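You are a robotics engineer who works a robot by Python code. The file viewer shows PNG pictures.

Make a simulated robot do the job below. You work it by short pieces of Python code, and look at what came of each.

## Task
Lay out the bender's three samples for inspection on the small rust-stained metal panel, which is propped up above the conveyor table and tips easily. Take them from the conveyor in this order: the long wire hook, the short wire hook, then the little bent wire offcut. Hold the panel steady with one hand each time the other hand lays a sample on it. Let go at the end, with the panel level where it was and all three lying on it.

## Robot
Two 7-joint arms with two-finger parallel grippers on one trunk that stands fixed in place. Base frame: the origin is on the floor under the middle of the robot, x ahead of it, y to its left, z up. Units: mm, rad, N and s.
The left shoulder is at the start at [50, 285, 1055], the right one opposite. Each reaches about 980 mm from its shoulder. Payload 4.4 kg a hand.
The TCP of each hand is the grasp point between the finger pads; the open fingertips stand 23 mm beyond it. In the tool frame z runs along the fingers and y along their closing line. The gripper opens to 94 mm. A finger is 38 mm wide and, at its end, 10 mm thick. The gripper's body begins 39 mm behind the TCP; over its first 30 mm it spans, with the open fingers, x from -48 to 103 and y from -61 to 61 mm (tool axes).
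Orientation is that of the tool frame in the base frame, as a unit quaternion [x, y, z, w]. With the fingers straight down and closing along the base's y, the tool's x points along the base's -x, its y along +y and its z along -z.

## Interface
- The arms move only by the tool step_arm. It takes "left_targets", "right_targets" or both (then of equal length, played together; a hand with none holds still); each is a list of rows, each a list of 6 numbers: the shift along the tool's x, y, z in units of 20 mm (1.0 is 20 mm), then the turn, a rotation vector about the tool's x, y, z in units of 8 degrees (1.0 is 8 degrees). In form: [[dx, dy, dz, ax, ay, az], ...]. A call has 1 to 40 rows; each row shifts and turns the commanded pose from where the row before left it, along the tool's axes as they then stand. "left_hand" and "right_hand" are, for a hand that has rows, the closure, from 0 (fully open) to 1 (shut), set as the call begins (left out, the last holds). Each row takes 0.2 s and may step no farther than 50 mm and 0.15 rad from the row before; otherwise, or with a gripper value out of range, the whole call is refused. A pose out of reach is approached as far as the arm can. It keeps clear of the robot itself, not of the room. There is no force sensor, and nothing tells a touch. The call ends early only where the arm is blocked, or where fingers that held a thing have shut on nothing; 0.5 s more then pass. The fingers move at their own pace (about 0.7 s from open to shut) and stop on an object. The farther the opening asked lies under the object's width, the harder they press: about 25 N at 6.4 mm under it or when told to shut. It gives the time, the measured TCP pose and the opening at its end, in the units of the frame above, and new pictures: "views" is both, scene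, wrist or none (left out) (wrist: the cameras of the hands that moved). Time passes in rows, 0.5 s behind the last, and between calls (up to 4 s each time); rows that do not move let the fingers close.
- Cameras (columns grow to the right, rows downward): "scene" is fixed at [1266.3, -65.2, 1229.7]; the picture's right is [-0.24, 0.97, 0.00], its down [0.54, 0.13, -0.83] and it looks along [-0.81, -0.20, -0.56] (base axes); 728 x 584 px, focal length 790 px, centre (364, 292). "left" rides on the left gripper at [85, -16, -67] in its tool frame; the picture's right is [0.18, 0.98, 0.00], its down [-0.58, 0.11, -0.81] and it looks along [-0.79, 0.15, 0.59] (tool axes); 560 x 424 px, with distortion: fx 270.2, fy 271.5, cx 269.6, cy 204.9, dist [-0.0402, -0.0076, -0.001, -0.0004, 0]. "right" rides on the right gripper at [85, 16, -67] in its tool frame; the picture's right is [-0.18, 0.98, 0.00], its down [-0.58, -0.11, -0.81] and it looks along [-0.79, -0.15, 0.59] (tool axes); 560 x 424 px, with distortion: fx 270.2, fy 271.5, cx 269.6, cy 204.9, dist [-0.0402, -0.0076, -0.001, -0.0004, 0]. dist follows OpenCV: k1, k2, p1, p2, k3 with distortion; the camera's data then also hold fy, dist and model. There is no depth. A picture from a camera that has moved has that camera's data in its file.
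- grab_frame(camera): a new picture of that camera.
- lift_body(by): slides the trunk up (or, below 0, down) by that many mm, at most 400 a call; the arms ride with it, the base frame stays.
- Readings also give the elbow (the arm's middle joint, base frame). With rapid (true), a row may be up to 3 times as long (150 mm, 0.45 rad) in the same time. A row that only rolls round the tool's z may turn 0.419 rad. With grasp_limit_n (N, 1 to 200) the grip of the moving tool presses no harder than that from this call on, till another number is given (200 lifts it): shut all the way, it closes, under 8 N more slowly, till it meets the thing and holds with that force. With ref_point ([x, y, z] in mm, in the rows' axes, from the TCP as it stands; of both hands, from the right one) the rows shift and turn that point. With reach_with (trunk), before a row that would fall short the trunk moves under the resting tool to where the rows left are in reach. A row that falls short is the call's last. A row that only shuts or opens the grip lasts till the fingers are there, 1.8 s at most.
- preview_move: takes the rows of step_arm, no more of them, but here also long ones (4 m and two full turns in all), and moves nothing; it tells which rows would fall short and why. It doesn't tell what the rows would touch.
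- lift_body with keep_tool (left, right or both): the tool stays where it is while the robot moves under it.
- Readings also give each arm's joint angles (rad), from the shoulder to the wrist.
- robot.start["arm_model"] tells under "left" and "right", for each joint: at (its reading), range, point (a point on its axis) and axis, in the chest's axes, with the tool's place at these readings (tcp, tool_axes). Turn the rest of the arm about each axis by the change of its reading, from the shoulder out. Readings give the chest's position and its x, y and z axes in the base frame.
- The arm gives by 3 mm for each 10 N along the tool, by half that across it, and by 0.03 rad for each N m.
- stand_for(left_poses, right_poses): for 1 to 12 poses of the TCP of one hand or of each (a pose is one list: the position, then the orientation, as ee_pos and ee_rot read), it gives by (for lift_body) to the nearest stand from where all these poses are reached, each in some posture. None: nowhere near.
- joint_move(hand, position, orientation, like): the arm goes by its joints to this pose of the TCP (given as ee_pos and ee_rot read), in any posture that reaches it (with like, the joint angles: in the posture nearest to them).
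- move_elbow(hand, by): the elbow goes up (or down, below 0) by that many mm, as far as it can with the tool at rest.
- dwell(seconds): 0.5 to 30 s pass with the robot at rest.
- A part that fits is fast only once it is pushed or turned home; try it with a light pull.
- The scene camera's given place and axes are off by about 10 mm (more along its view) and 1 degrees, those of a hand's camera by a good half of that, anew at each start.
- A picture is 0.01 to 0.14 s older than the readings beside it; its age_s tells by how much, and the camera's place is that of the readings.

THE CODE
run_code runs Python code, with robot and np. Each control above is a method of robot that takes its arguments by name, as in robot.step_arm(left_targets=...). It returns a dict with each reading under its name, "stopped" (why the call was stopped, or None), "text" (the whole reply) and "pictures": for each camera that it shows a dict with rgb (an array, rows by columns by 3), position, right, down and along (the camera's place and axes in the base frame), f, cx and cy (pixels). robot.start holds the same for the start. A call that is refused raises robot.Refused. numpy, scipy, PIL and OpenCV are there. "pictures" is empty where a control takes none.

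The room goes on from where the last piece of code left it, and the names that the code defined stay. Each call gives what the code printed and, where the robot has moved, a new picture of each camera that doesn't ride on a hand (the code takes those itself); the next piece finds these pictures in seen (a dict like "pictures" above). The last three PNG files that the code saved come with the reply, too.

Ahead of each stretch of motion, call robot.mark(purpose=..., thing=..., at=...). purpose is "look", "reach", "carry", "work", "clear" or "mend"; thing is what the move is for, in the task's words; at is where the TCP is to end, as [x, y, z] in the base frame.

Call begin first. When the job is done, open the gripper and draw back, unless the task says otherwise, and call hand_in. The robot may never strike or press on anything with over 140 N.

Request:
begin()

```text
The code runs in /workdir/runs/start0.
t: 0.0
left_ee_pos: [427.4, -65.0, 887.1]
left_ee_rot: [0.0, 1.0, 0.0, 0.0]
left_width: 94.2
left_joint angles: [1.138, 0.082, -1.183, 1.885, 1.23, -2.011, 1.641]
left_elbow: [437.2, 302.0, 886.4]
right_ee_pos: [339.0, -381.3, 923.6]
right_ee_rot: [0.001, 1.0, 0.0, 0.0]
right_width: 93.8
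right_joint angles: [0.494, 1.349, -0.309, 2.475, 1.602, -1.845, 0.995]
right_elbow: [110.9, -694.6, 978.0]
trunk travel left (down, up): [-134.0, 430.0]
chest position: [0.4, 0.5, 1055.1]
chest axes: [[1.0, -0.0004, 0.0], [0.0004, 1.0, 0.0], [0.0, 0.0, 1.0]]
at 0 s; pictures: scene
```

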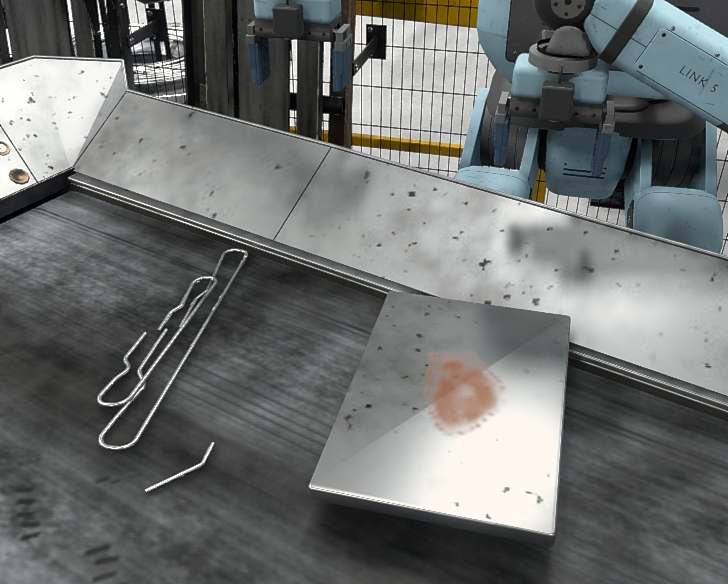

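```python
from PIL import Image
import json
print(robot.start.keys())
print(robot.start['text'])
print(json.dumps(robot.start['arm_model'],default=str))
P={}
for c in ['scene','left','right']:
    r=robot.grab_frame(camera=c)
    p=r['pictures'][c]; P[c]=p
    print(c,{k:v for k,v in p.items() if k!='rgb'})
    Image.fromarray(p['rgb']).resize((p['rgb'].shape[1]*2,p['rgb'].shape[0]*2),Image.LANCZOS).save(c+'0.png')
```

```text
dict_keys(['stopped', 'text', 't', 'left_ee_pos', 'left_ee_rot', 'left_width', 'left_joint angles', 'left_elbow', 'right_ee_pos', 'right_ee_rot', 'right_width', 'right_joint angles', 'right_elbow', 'trunk travel left (down, up)', 'chest position', 'chest axes', 'pictures', 'arm_model'])
t: 0.0
left_ee_pos: [427.4, -65.0, 887.1]
left_ee_rot: [0.0, 1.0, 0.0, 0.0]
left_width: 94.2
left_joint angles: [1.138, 0.082, -1.183, 1.885, 1.23, -2.011, 1.641]
left_elbow: [437.2, 302.0, 886.4]
right_ee_pos: [339.0, -381.3, 923.6]
right_ee_rot: [0.001, 1.0, 0.0, 0.0]
right_width: 93.8
right_joint angles: [0.494, 1.349, -0.309, 2.475, 1.602, -1.845, 0.995]
right_elbow: [110.9, -694.6, 978.0]
trunk travel left (down, up): [-134.0, 430.0]
chest position: [0.4, 0.5, 1055.1]
chest axes: [[1.0, -0.0004, 0.0], [0.0004, 1.0, 0.0], [0.0, 0.0, 1.0]]
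{"left": {"at": [1.13778, 0.08168, -1.18333, 1.88513, 1.23116, -2.0101, 1.64078], "range": [[-1.15192, 2.96706], [-0.40143, 2.56563], [-2.56563, 2.56563], [0.03491, 2.51327], [-2.86234, 2.86234], [-2.00713, 2.00713], [-3.00197, 3.00197]], "point": [[50.0, 209.4, 0.0], [50.0, 285.0, 0.0], [164.0, 295.3, -52.7], [434.5, 300.8, -169.4], [445.0, 181.1, -121.0], [427.7, -64.5, -5.4], [427.7, -64.5, -60.4]], "axis": [[0.0, -1.0, 0.0], [0.4196, 0.0, 0.9077], [-0.9047, -0.0816, 0.4182], [-0.3605, -0.3765, -0.8534], [0.0637, 0.9029, -0.4252], [-0.9975, 0.0703, 0.0], [0.0, -0.0001, 1.0]], "slides": [false, false, false, false, false, false, false], "tcp": [427.7, -64.5, -167.4], "tool_axes": [[-1.0, 0.0005, 0.0], [0.0005, 1.0, 0.0001], [0.0, 0.0001, -1.0]]}, "right": {"at": [0.49463, 1.34862, -0.30927, 2.47418, 1.60134, -1.84516, 0.99431], "range": [[-1.15192, 2.96706], [-0.40143, 2.56563], [-2.56563, 2.56563], [0.03491, 2.51327], [-2.86234, 2.86234], [-2.00713, 2.00713], [-3.00197, 3.00197]], "point": [[50.0, -209.4, 0.0], [50.0, -285.0, 0.0], [63.2, -407.9, -24.4], [113.5, -693.3, -77.6], [197.3, -601.0, -42.4], [339.8, -381.3, 31.2], [339.8, -381.4, -23.8]], "axis": [[0.0, -1.0, 0.0], [-0.8801, 0.0, -0.4747], [0.1046, -0.9754, -0.1939], [-0.1733, -0.2099, 0.9623], [0.524, 0.8076, 0.2705], [0.8388, -0.5444, 0.0005], [0.0002, -0.0007, -1.0]], "slides": [false, false, false, false, false, false, false], "tcp": [339.8, -381.4, -130.8], "tool_axes": [[-1.0, -0.0008, -0.0002], [-0.0008, 1.0, -0.0007], [0.0002, -0.0007, -1.0]]}}
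scene {'position': array([1266.3,  -65.2, 1229.7]), 'right': array([-0.2422,  0.9702,  0.    ]), 'down': array([ 0.5392,  0.1346, -0.8313]), 'along': array([-0.8066, -0.2014, -0.5558]), 'f': 790.3, 'cx': 364.0, 'cy': 292.0, 'age_s': 0.084}
left {'position': array([341.9, -79.3, 953.6]), 'right': array([-1.821e-01,  9.833e-01, -3.000e-04]), 'down': array([0.5813, 0.1079, 0.8065]), 'along': array([ 0.7931,  0.1467, -0.5912]), 'f': 270.2, 'cx': 269.6, 'cy': 204.9, 'fy': 271.5, 'dist': array([-0.0402, -0.0076, -0.001 , -0.0004,  0.    ]), 'model': 'radial', 'age_s': 0.019}
right {'position': array([ 254.7, -365.4,  989.6]), 'right': array([ 0.1832,  0.9831, -0.0015]), 'down': array([ 0.5818, -0.1072,  0.8062]), 'along': array([ 0.7924, -0.1487, -0.5917]), 'f': 270.2, 'cx': 269.6, 'cy': 204.9, 'fy': 271.5, 'dist': array([-0.0402, -0.0076, -0.001 , -0.0004,  0.    ]), 'model': 'radial', 'age_s': 0.033}
at 0 s; pictures: scene0.png, left0.png, right0.png
```

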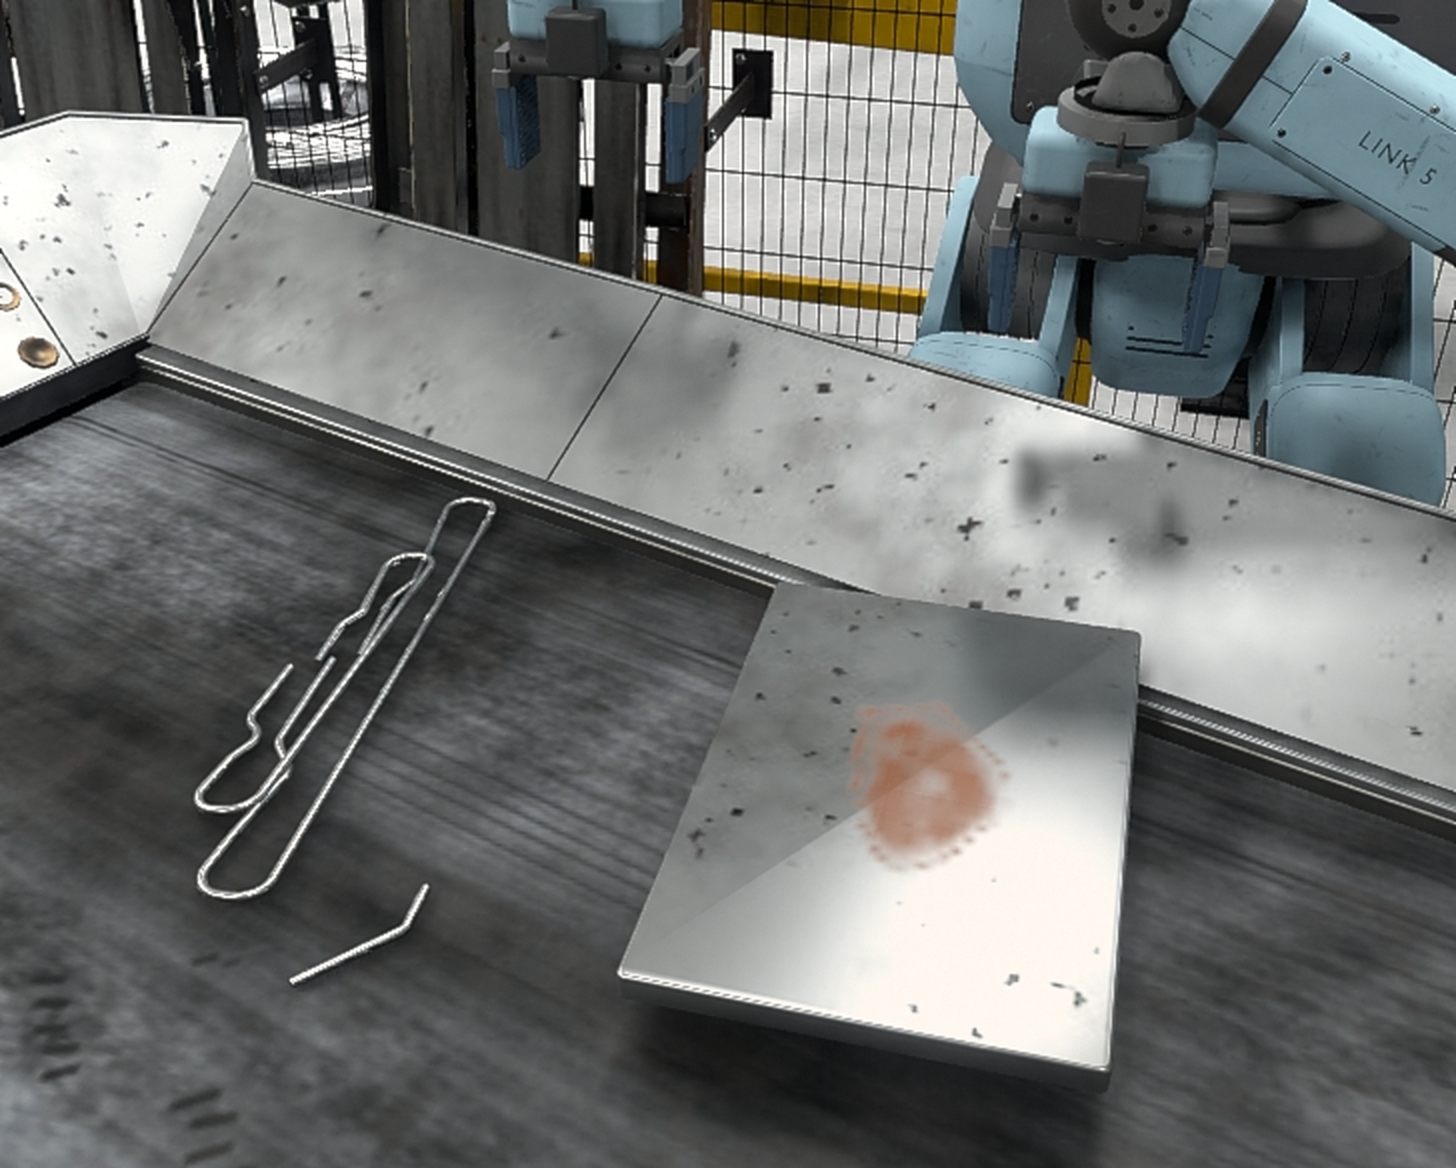

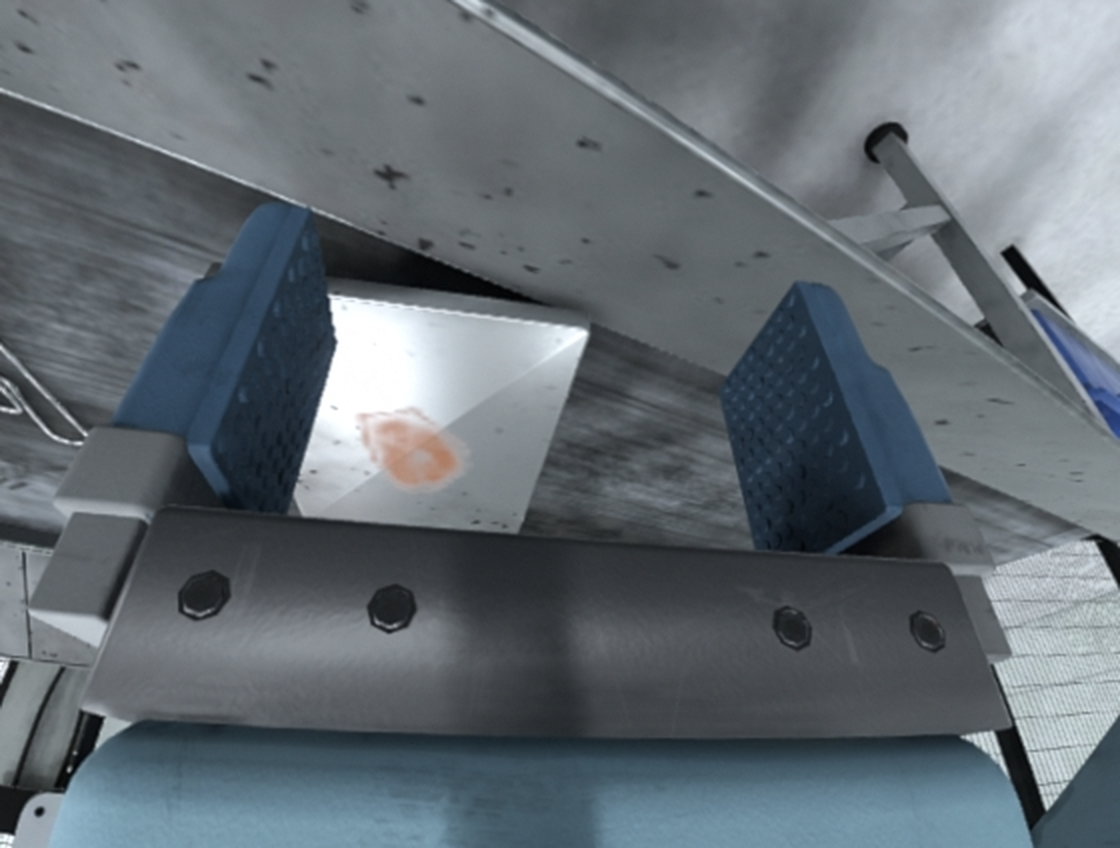

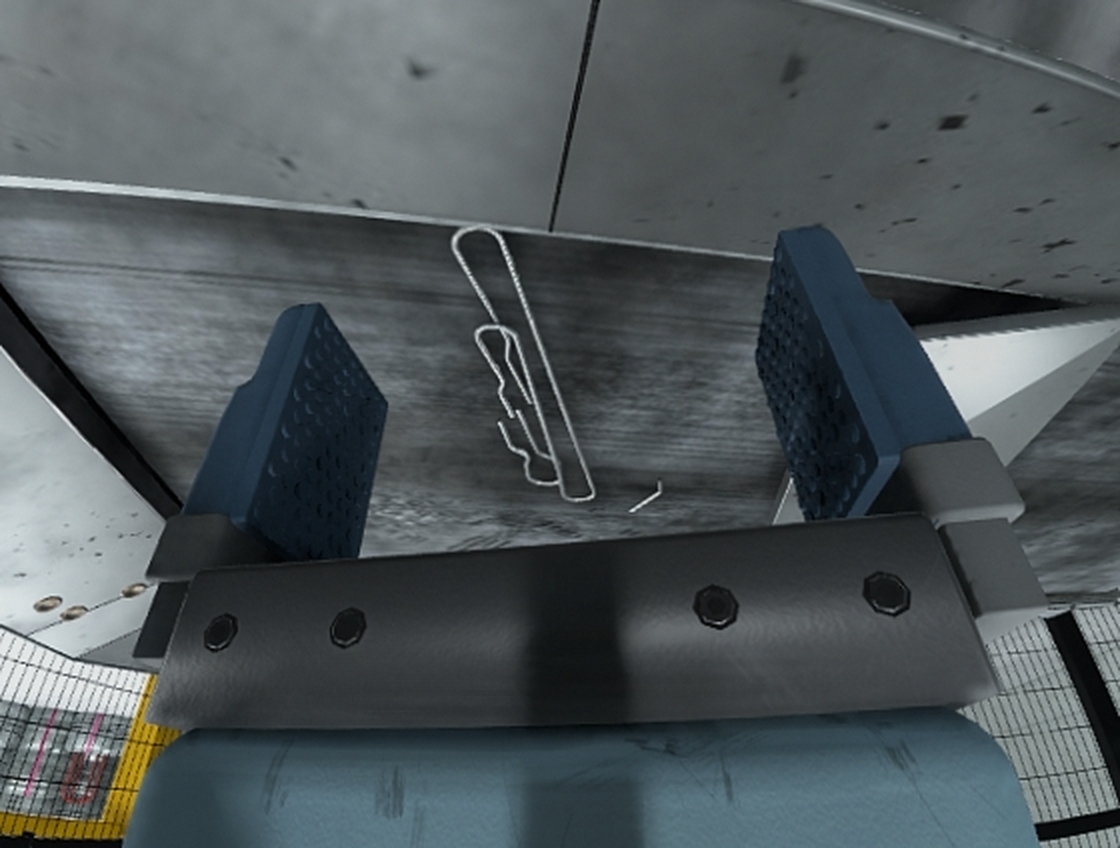

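```python
import cv2
def avg(c,n=6):
    ims=[];
    for i in range(n):
        p=robot.grab_frame(camera=c)['pictures'][c]; ims.append(p['rgb'].astype(float))
    p=dict(p); p['rgb']=np.mean(ims,0).round().astype(np.uint8); return p
def crop(p,x0,y0,x1,y1,s,name,grid=10):
    im=Image.fromarray(p['rgb'][y0:y1,x0:x1]).resize(((x1-x0)*s,(y1-y0)*s),Image.BICUBIC)
    a=np.array(im).copy()
    for x in range((x0//grid+1)*grid,x1,grid):
        X=int((x-x0+.5)*s); cv2.line(a,(X,0),(X,8),(255,255,0),1)
        if x%(2*grid)==0: cv2.putText(a,str(x),(X-12,20),0,0.4,(255,255,0),1)
    for y in range((y0//grid+1)*grid,y1,grid):
        Y=int((y-y0+.5)*s); cv2.line(a,(0,Y),(8,Y),(255,255,0),1)
        if y%(2*grid)==0: cv2.putText(a,str(y),(10,Y+4),0,0.4,(255,255,0),1)
    Image.fromarray(a).save(name)
S0=avg('scene');L0=avg('left');R0=avg('right')
print(np.abs(S0['rgb'].astype(int)-P['scene']['rgb']).mean())
crop(S0,140,235,270,365,8,'a.png')
crop(S0,85,320,225,500,7,'b.png')
crop(R0,210,100,350,270,7,'c.png')
```

```text
0.6190444829143459
at 0 s; pictures: a.png, b.png, c.png
```

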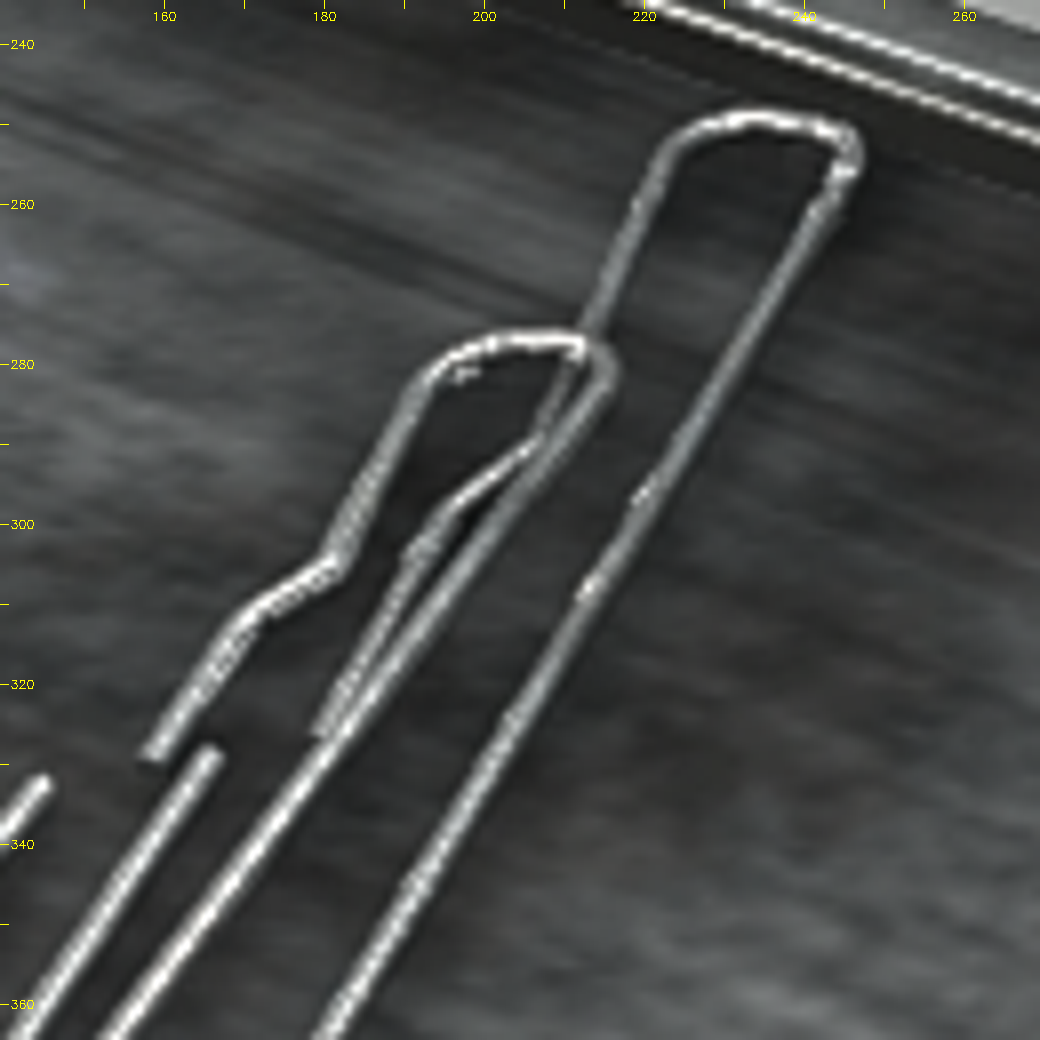

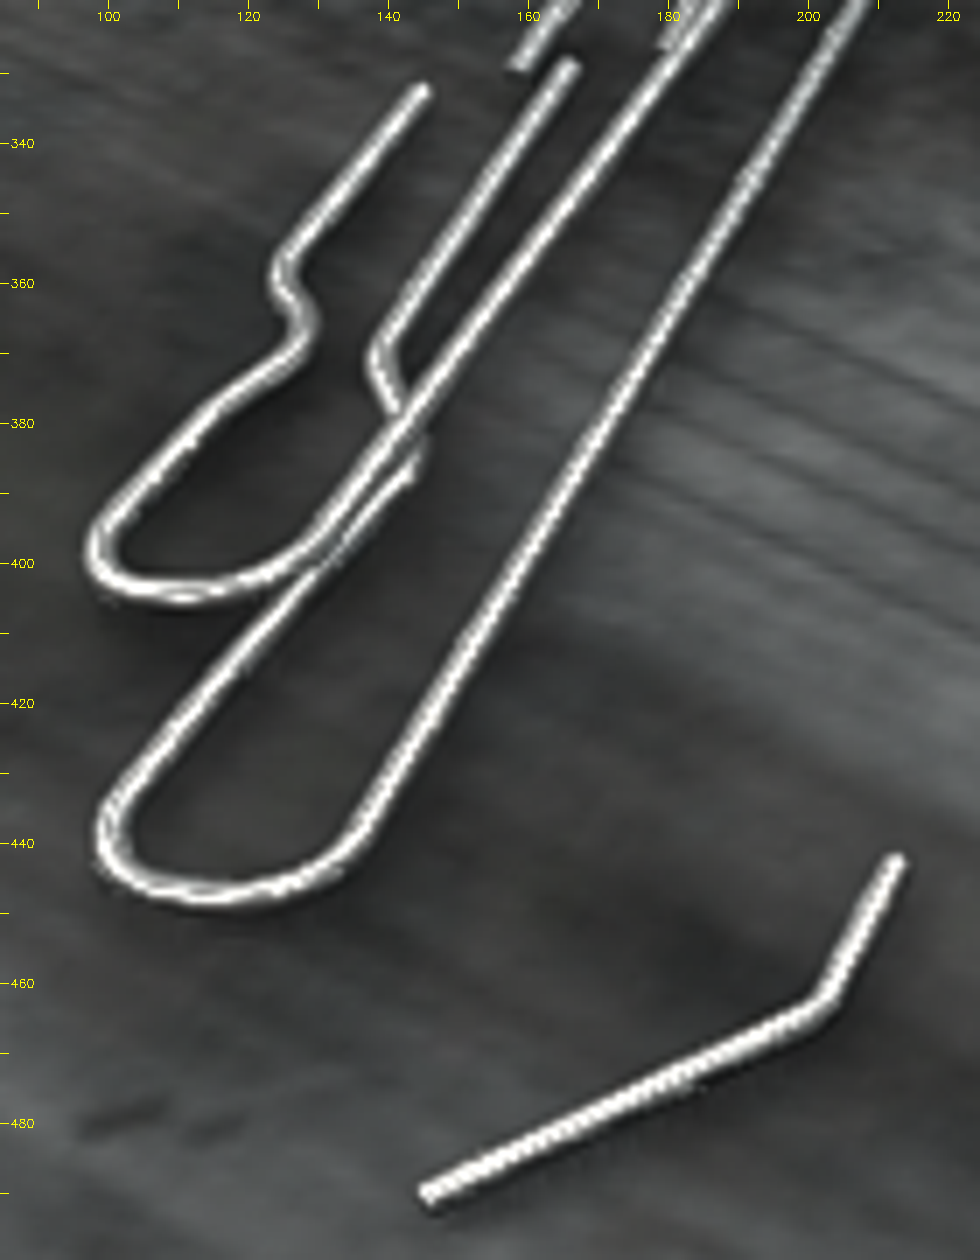

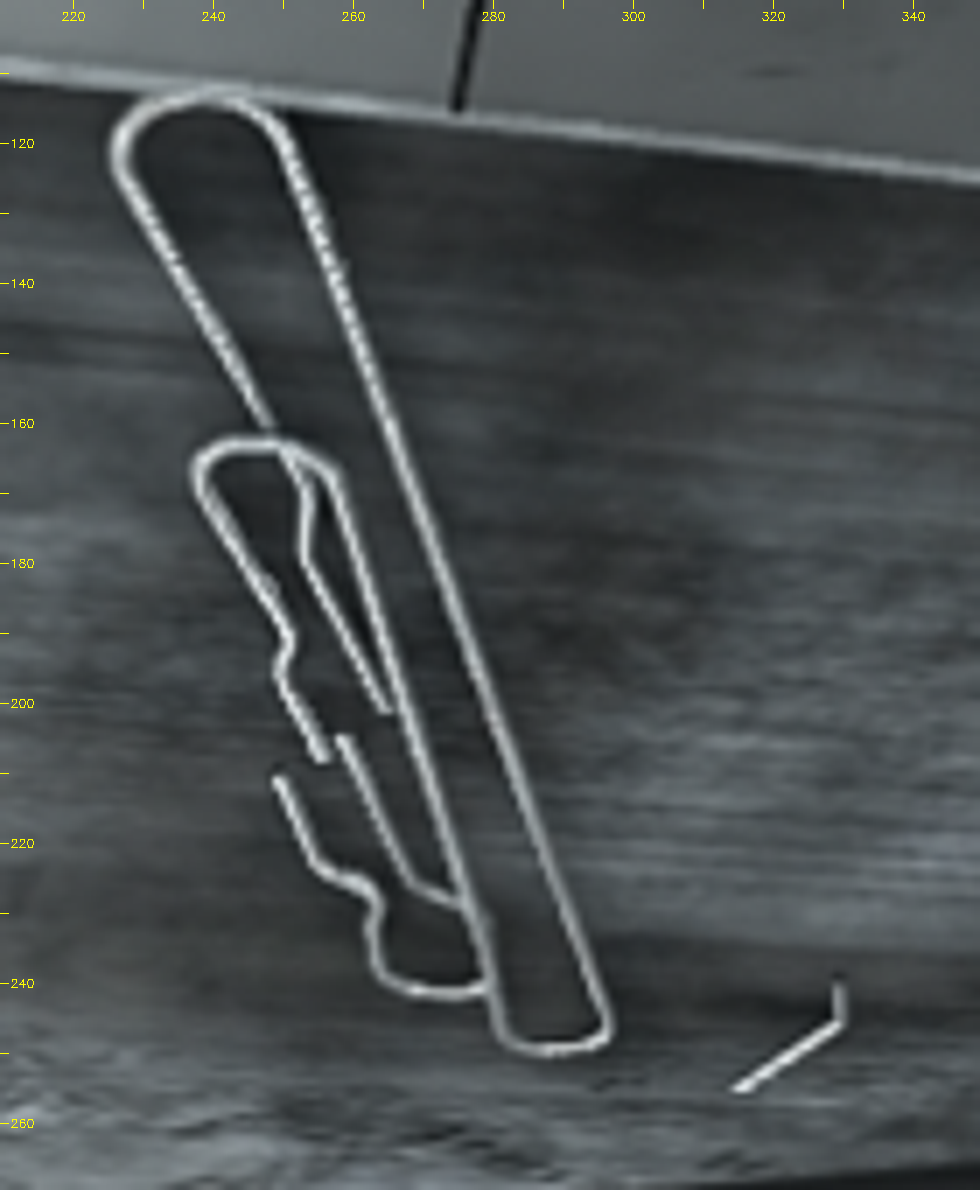

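```python
def ray(p,u,v):
    K=np.array([[p['f'],0,p['cx']],[0,p.get('fy',p['f']),p['cy']],[0,0,1]])
    d=np.array(p.get('dist',np.zeros(5)),float)
    x,y=cv2.undistortPoints(np.array([[[u,v]]],float),K,d)[0,0]
    r=x*p['right']+y*p['down']+p['along']
    return np.array(p['position'],float),r/np.linalg.norm(r)
def proj(p,X):
    X=np.atleast_2d(np.array(X,float))
    K=np.array([[p['f'],0,p['cx']],[0,p.get('fy',p['f']),p['cy']],[0,0,1]])
    d=np.array(p.get('dist',np.zeros(5)),float)
    Rm=np.array([p['right'],p['down'],p['along']])
    Y=(X-p['position'])@Rm.T
    return cv2.projectPoints(Y,np.zeros(3),np.zeros(3),K,d)[0][:,0]
def tri(*obs):
    A=np.zeros((3,3));b=np.zeros(3);rs=[]
    for p,u,v in obs:
        o,r=ray(p,u,v);M=np.eye(3)-np.outer(r,r);A+=M;b+=M@o;rs.append((o,M))
    X=np.linalg.solve(A,b)
    return X,[round(float(np.linalg.norm(M@(X-o))),1) for o,M in rs]
def onz(p,u,v,z):
    o,r=ray(p,u,v);return o+r*(z-o[2])/r[2]
np.set_printoptions(precision=1,suppress=True)
pairs={'off_a':((212.7,442),(329.3,240)),'off_b':((202.5,462.7),(329.5,245.7)),'off_c':((145,490.5),(314.5,255.3)),
'sh_e1':((145,332),(249,210.7)),'sh_e2':((158.3,329),(255.7,208)),'lo_e1':((166,328.5),(258.3,205)),'lo_e2':((179.7,326.5),(265,201)),
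'sh_k':((181.5,305),(251,190.5)),'lo_k':((138.5,370),(268.5,226))}
for k,(a,b) in pairs.items(): print(k,*tri((S0,*a),(R0,*b)))
crop(S0,290,270,590,570,4,'a.png',grid=10)
crop(L0,130,60,370,280,5,'b.png')
crop(R0,370,0,560,280,4,'c.png')
```

```text
off_a [ 783.1 -332.1  705.6] [1.2, 1.2]
off_b [ 809.5 -331.3  705.5] [1.8, 1.8]
off_c [ 851.9 -366.7  705.4] [2.0, 2.0]
sh_e1 [ 642.  -473.9  706.7] [2.7, 2.7]
sh_e2 [ 635.1 -460.4  707.9] [2.0, 2.0]
lo_e1 [ 629.7 -454.3  705.8] [2.2, 2.2]
lo_e2 [ 621.8 -441.   705. ] [1.7, 1.7]
sh_k [ 585.4 -456.2  707.9] [2.7, 2.7]
lo_k [ 702.8 -450.   705.2] [2.0, 2.0]
at 0 s; pictures: a.png, b.png, c.png
```

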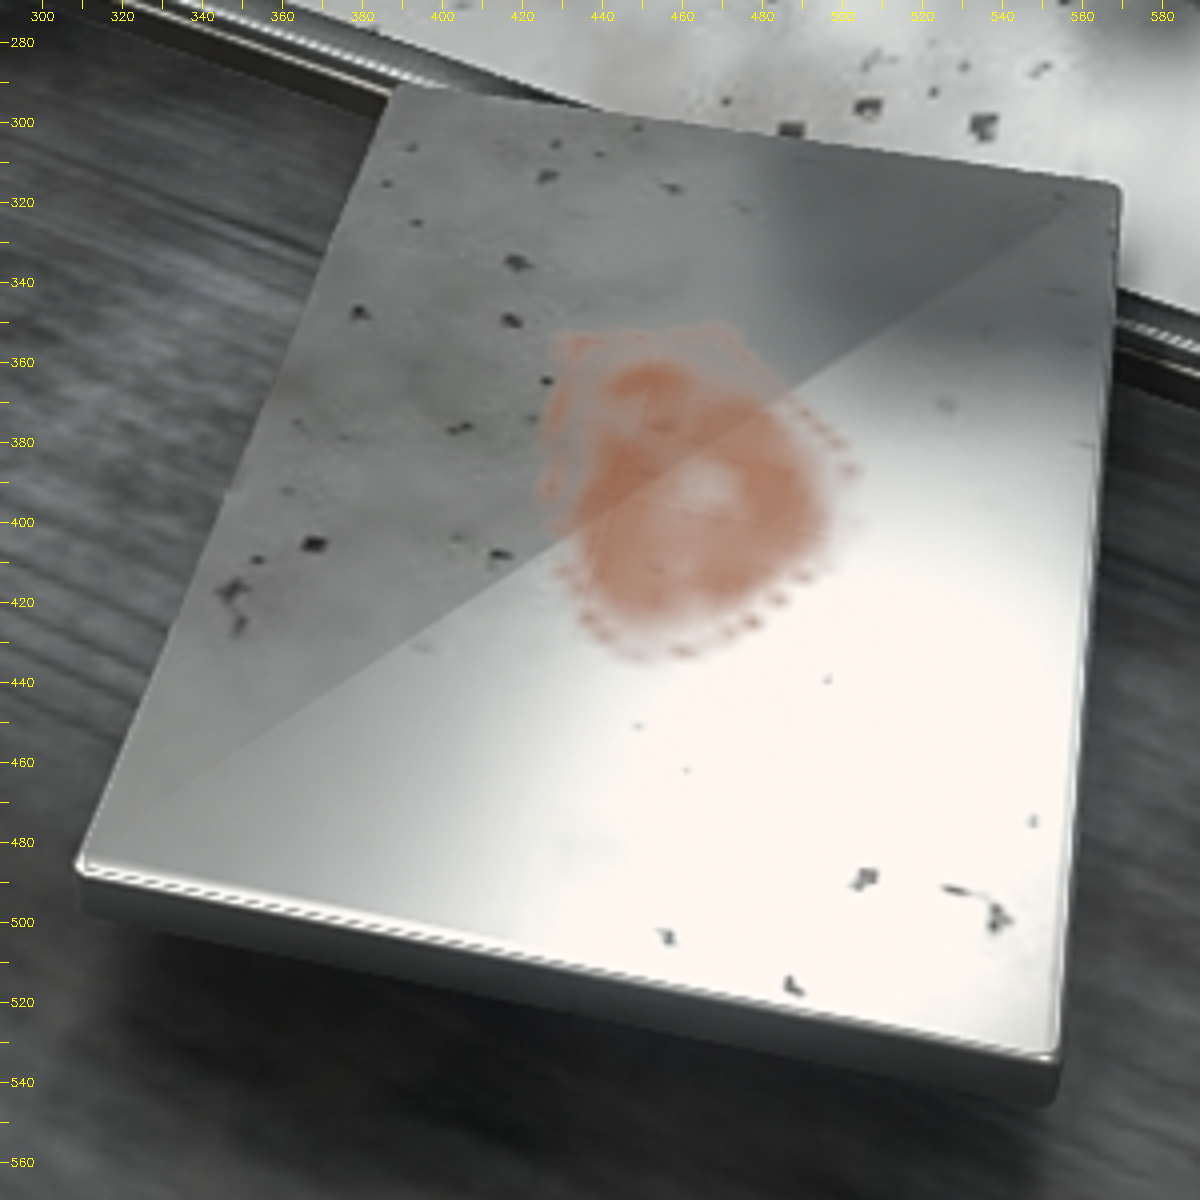

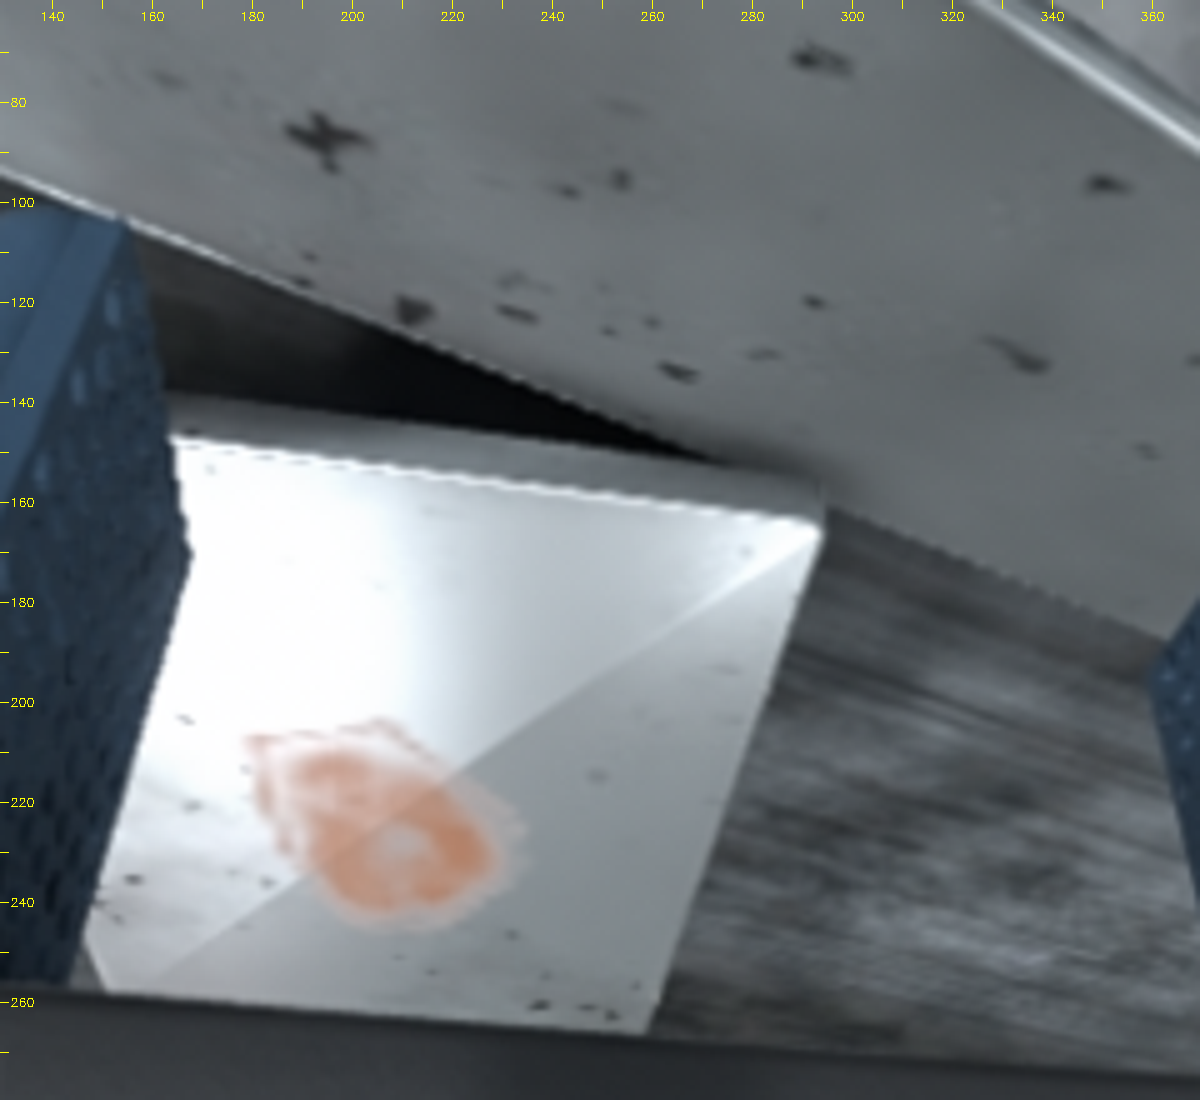

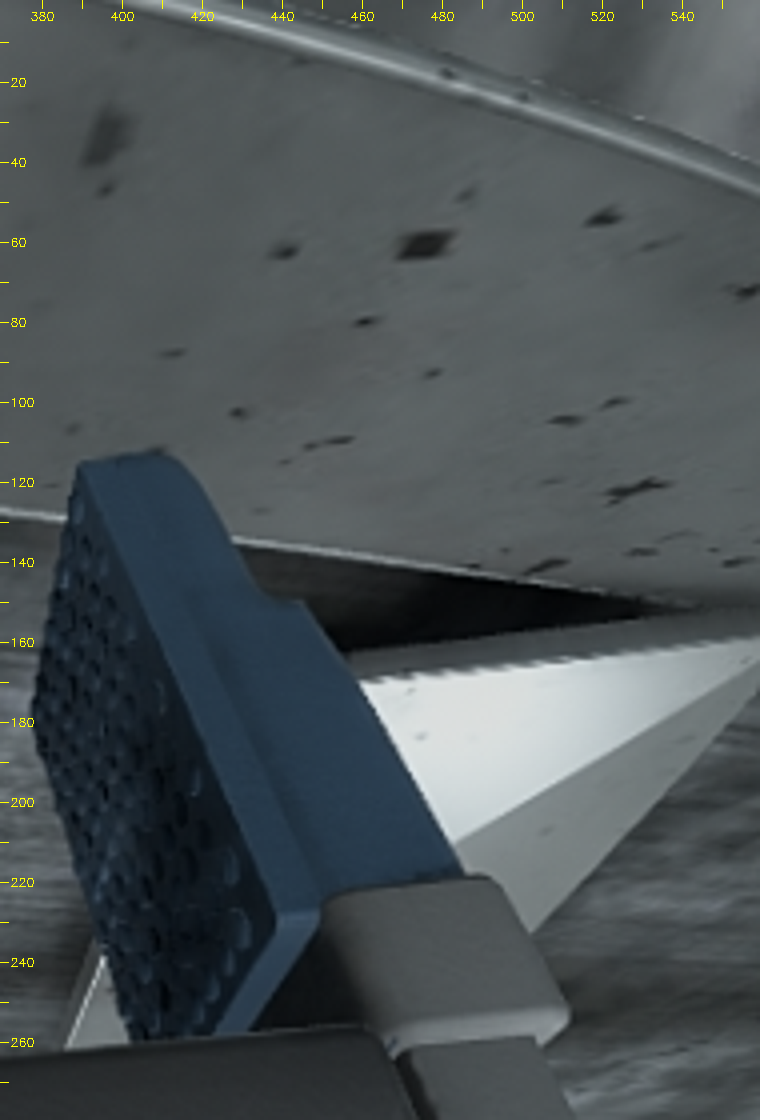

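```python
pl={'cornerNL':((569.5,316),(294,165)),'hole':((466,391),(209.7,228.7)),'spot1':((368,405.5),(156,235.4)),'spot2':((414,408.5),(183,236)),'spot3':((505.5,489),(237.5,260.5)),'spot4':((538,499),(252,262.5)),'spot5':((525.5,370.5),(248.8,214.8)),'spot6':((496,439.3),(231.7,246.5)),'spot7':((417,349.5),(166.5,203.3)),'spot8':((404,376.5),(168,220.7)),
'cross':((484,263),(194.5,87)),'sk1':((535.5,301),(265,134)),'sk2':((506,296.5),(233,122.3)),'sk3':((487,302),(212,121.7))}
for k,(a,b) in pl.items(): print(k,*tri((S0,*a),(L0,*b)))
print(tri((L0,194.5,87),(R0,528,121.5)),tri((S0,484,263),(R0,528,121.5)))
print(tri((L0,248.8,214.8),(R0,506,207)))
crop(S0,350,140,600,320,5,'a.png',grid=10)
crop(S0,480,60,640,200,7,'b.png')
crop(S0,235,0,365,100,8,'c.png')
```

```text
cornerNL [548.2 -16.4 741.4] [2.7, 2.7]
hole [ 699.3 -106.7  743.7] [2.2, 2.2]
spot1 [ 739.7 -190.9  742. ] [2.2, 2.2]
spot2 [ 733.2 -149.   741.9] [2.6, 2.6]
spot3 [807.9 -57.5 741.2] [4.0, 4.0]
spot4 [811.5 -30.6 741. ] [4.6, 4.6]
spot5 [653.2 -54.3 742.3] [3.1, 3.1]
spot6 [753.6 -71.5 741.7] [3.5, 3.5]
spot7 [ 647.4 -163.3  742.3] [1.9, 1.9]
spot8 [ 691.5 -167.   742.1] [2.4, 2.4]
cross [ 471.5 -118.9  745.9] [0.7, 0.7]
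sk1 [518.1 -53.7 734.1] [2.2, 2.2]
sk2 [512.4 -86.6 730.8] [2.0, 2.0]
sk3 [ 520.  -107.2  724.9] [1.4, 1.4]
(array([ 472.8, -118.4,  749.2]), [3.0, 3.0]) (array([ 476.4, -118.6,  749.5]), [0.7, 0.7])
(array([659.8, -50.9, 740.8]), [2.3, 2.3])
at 0 s; pictures: a.png, b.png, c.png
```

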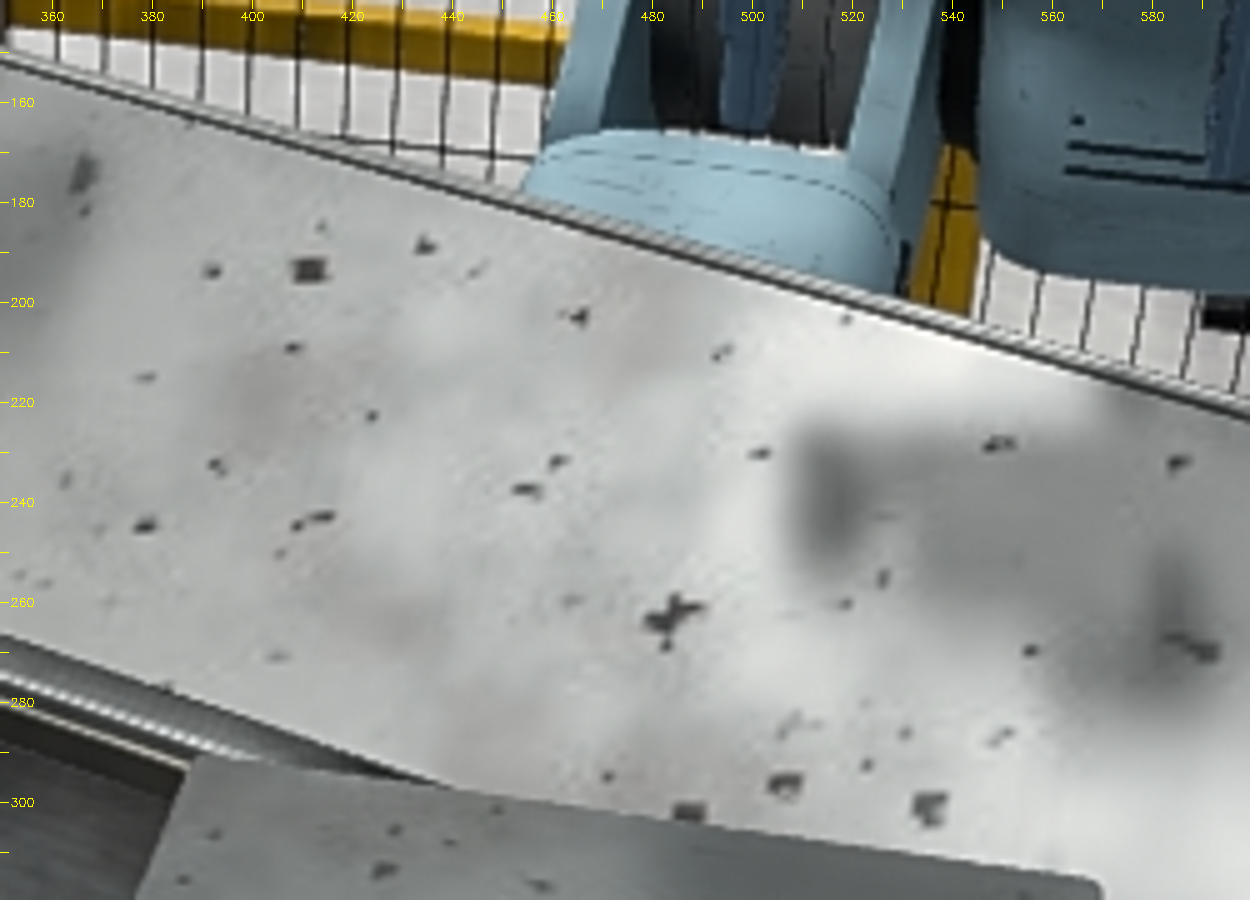

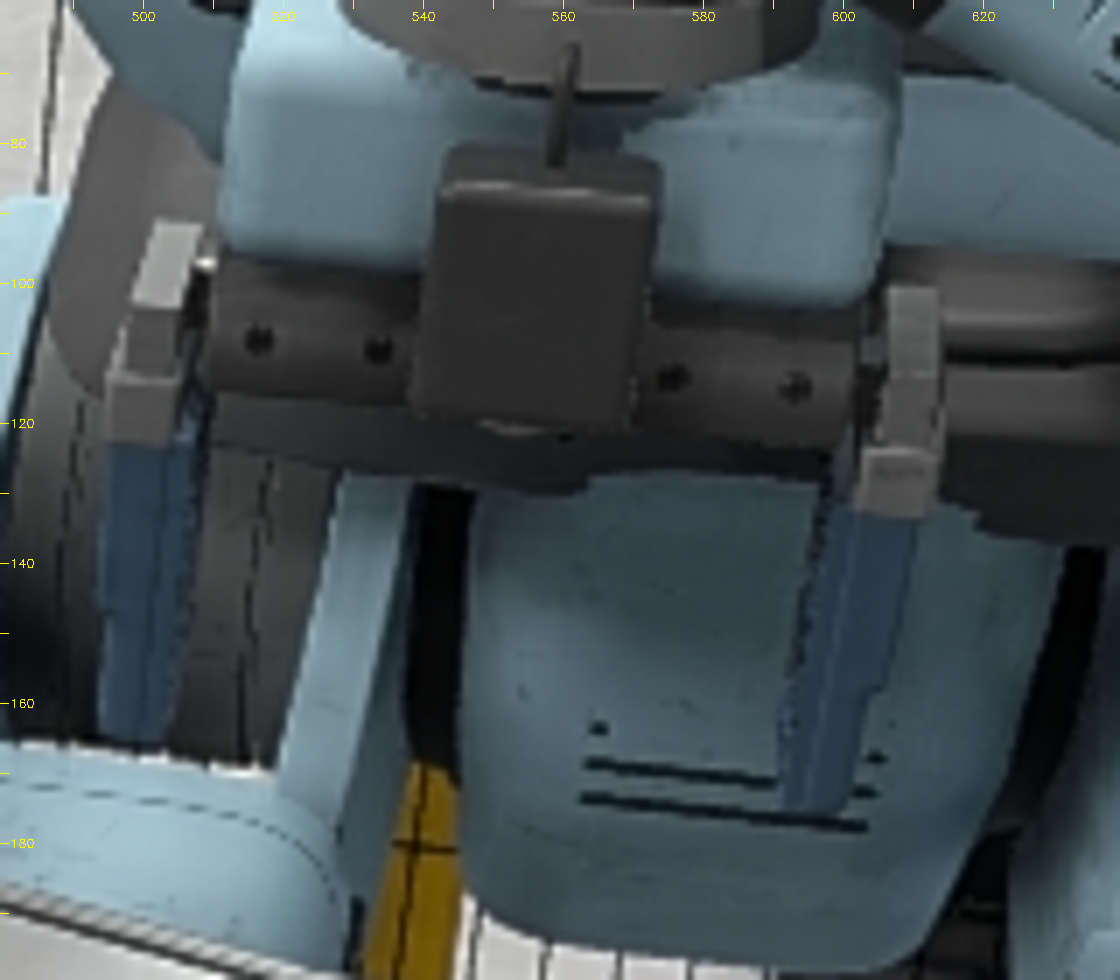

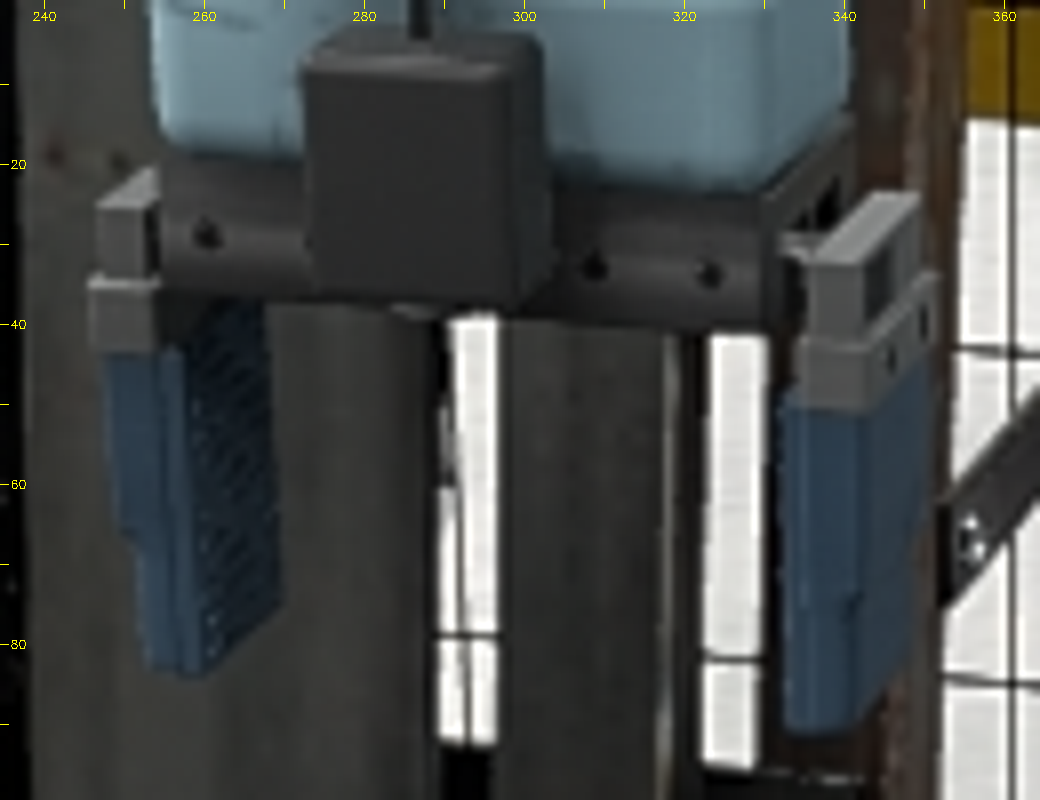

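```python
from scipy.spatial.transform import Rotation as Rot
st=robot.start
def pose(r,h): return np.array(r[h+'_ee_pos'],float),Rot.from_quat(r[h+'_ee_rot'])
for h,cam in (('left',L0),('right',R0)):
    p,Rr=pose(st,h)
    for c in [(19,-47,23),(-19,-47,23),(19,47,23),(-19,47,23)]:
        X=p+Rr.apply(c); print(h,c,proj(cam,X),proj(S0,X))
for n,uv in dict(NR=(388,291),NL=(570,316),FR=(308.5,487),FL=(554,534.5)).items(): print(n,onz(S0,*uv,742))
crop(R0,110,90,460,290,4,'a.png')
crop(L0,80,80,460,290,4,'b.png')
crop(L0,0,160,70,260,9,'c.png')
```

```text
left (19, -47, 23) [[152.6 106.4]] [[505.9 147.9]]
left (-19, -47, 23) [[164.7 174. ]] [[502.5 161.4]]
left (19, 47, 23) [[382.1 141.7]] [[590.3 156.1]]
left (-19, 47, 23) [[346.3 195.9]] [[589.9 170.2]]
right (19, -47, 23) [[152.5 140.8]] [[268.6  70.6]]
right (-19, -47, 23) [[189.4 195.5]] [[258.3  80.1]]
right (19, 47, 23) [[383.6 105.4]] [[338.8  76.5]]
right (-19, 47, 23) [[372.  173.9]] [[330.5  86.3]]
NR [ 550.1 -216.5  742. ]
NL [550.  -18.5 742. ]
FR [ 845.5 -216.7  742. ]
FL [845.7 -21.2 742. ]
at 0 s; pictures: a.png, b.png, c.png
```

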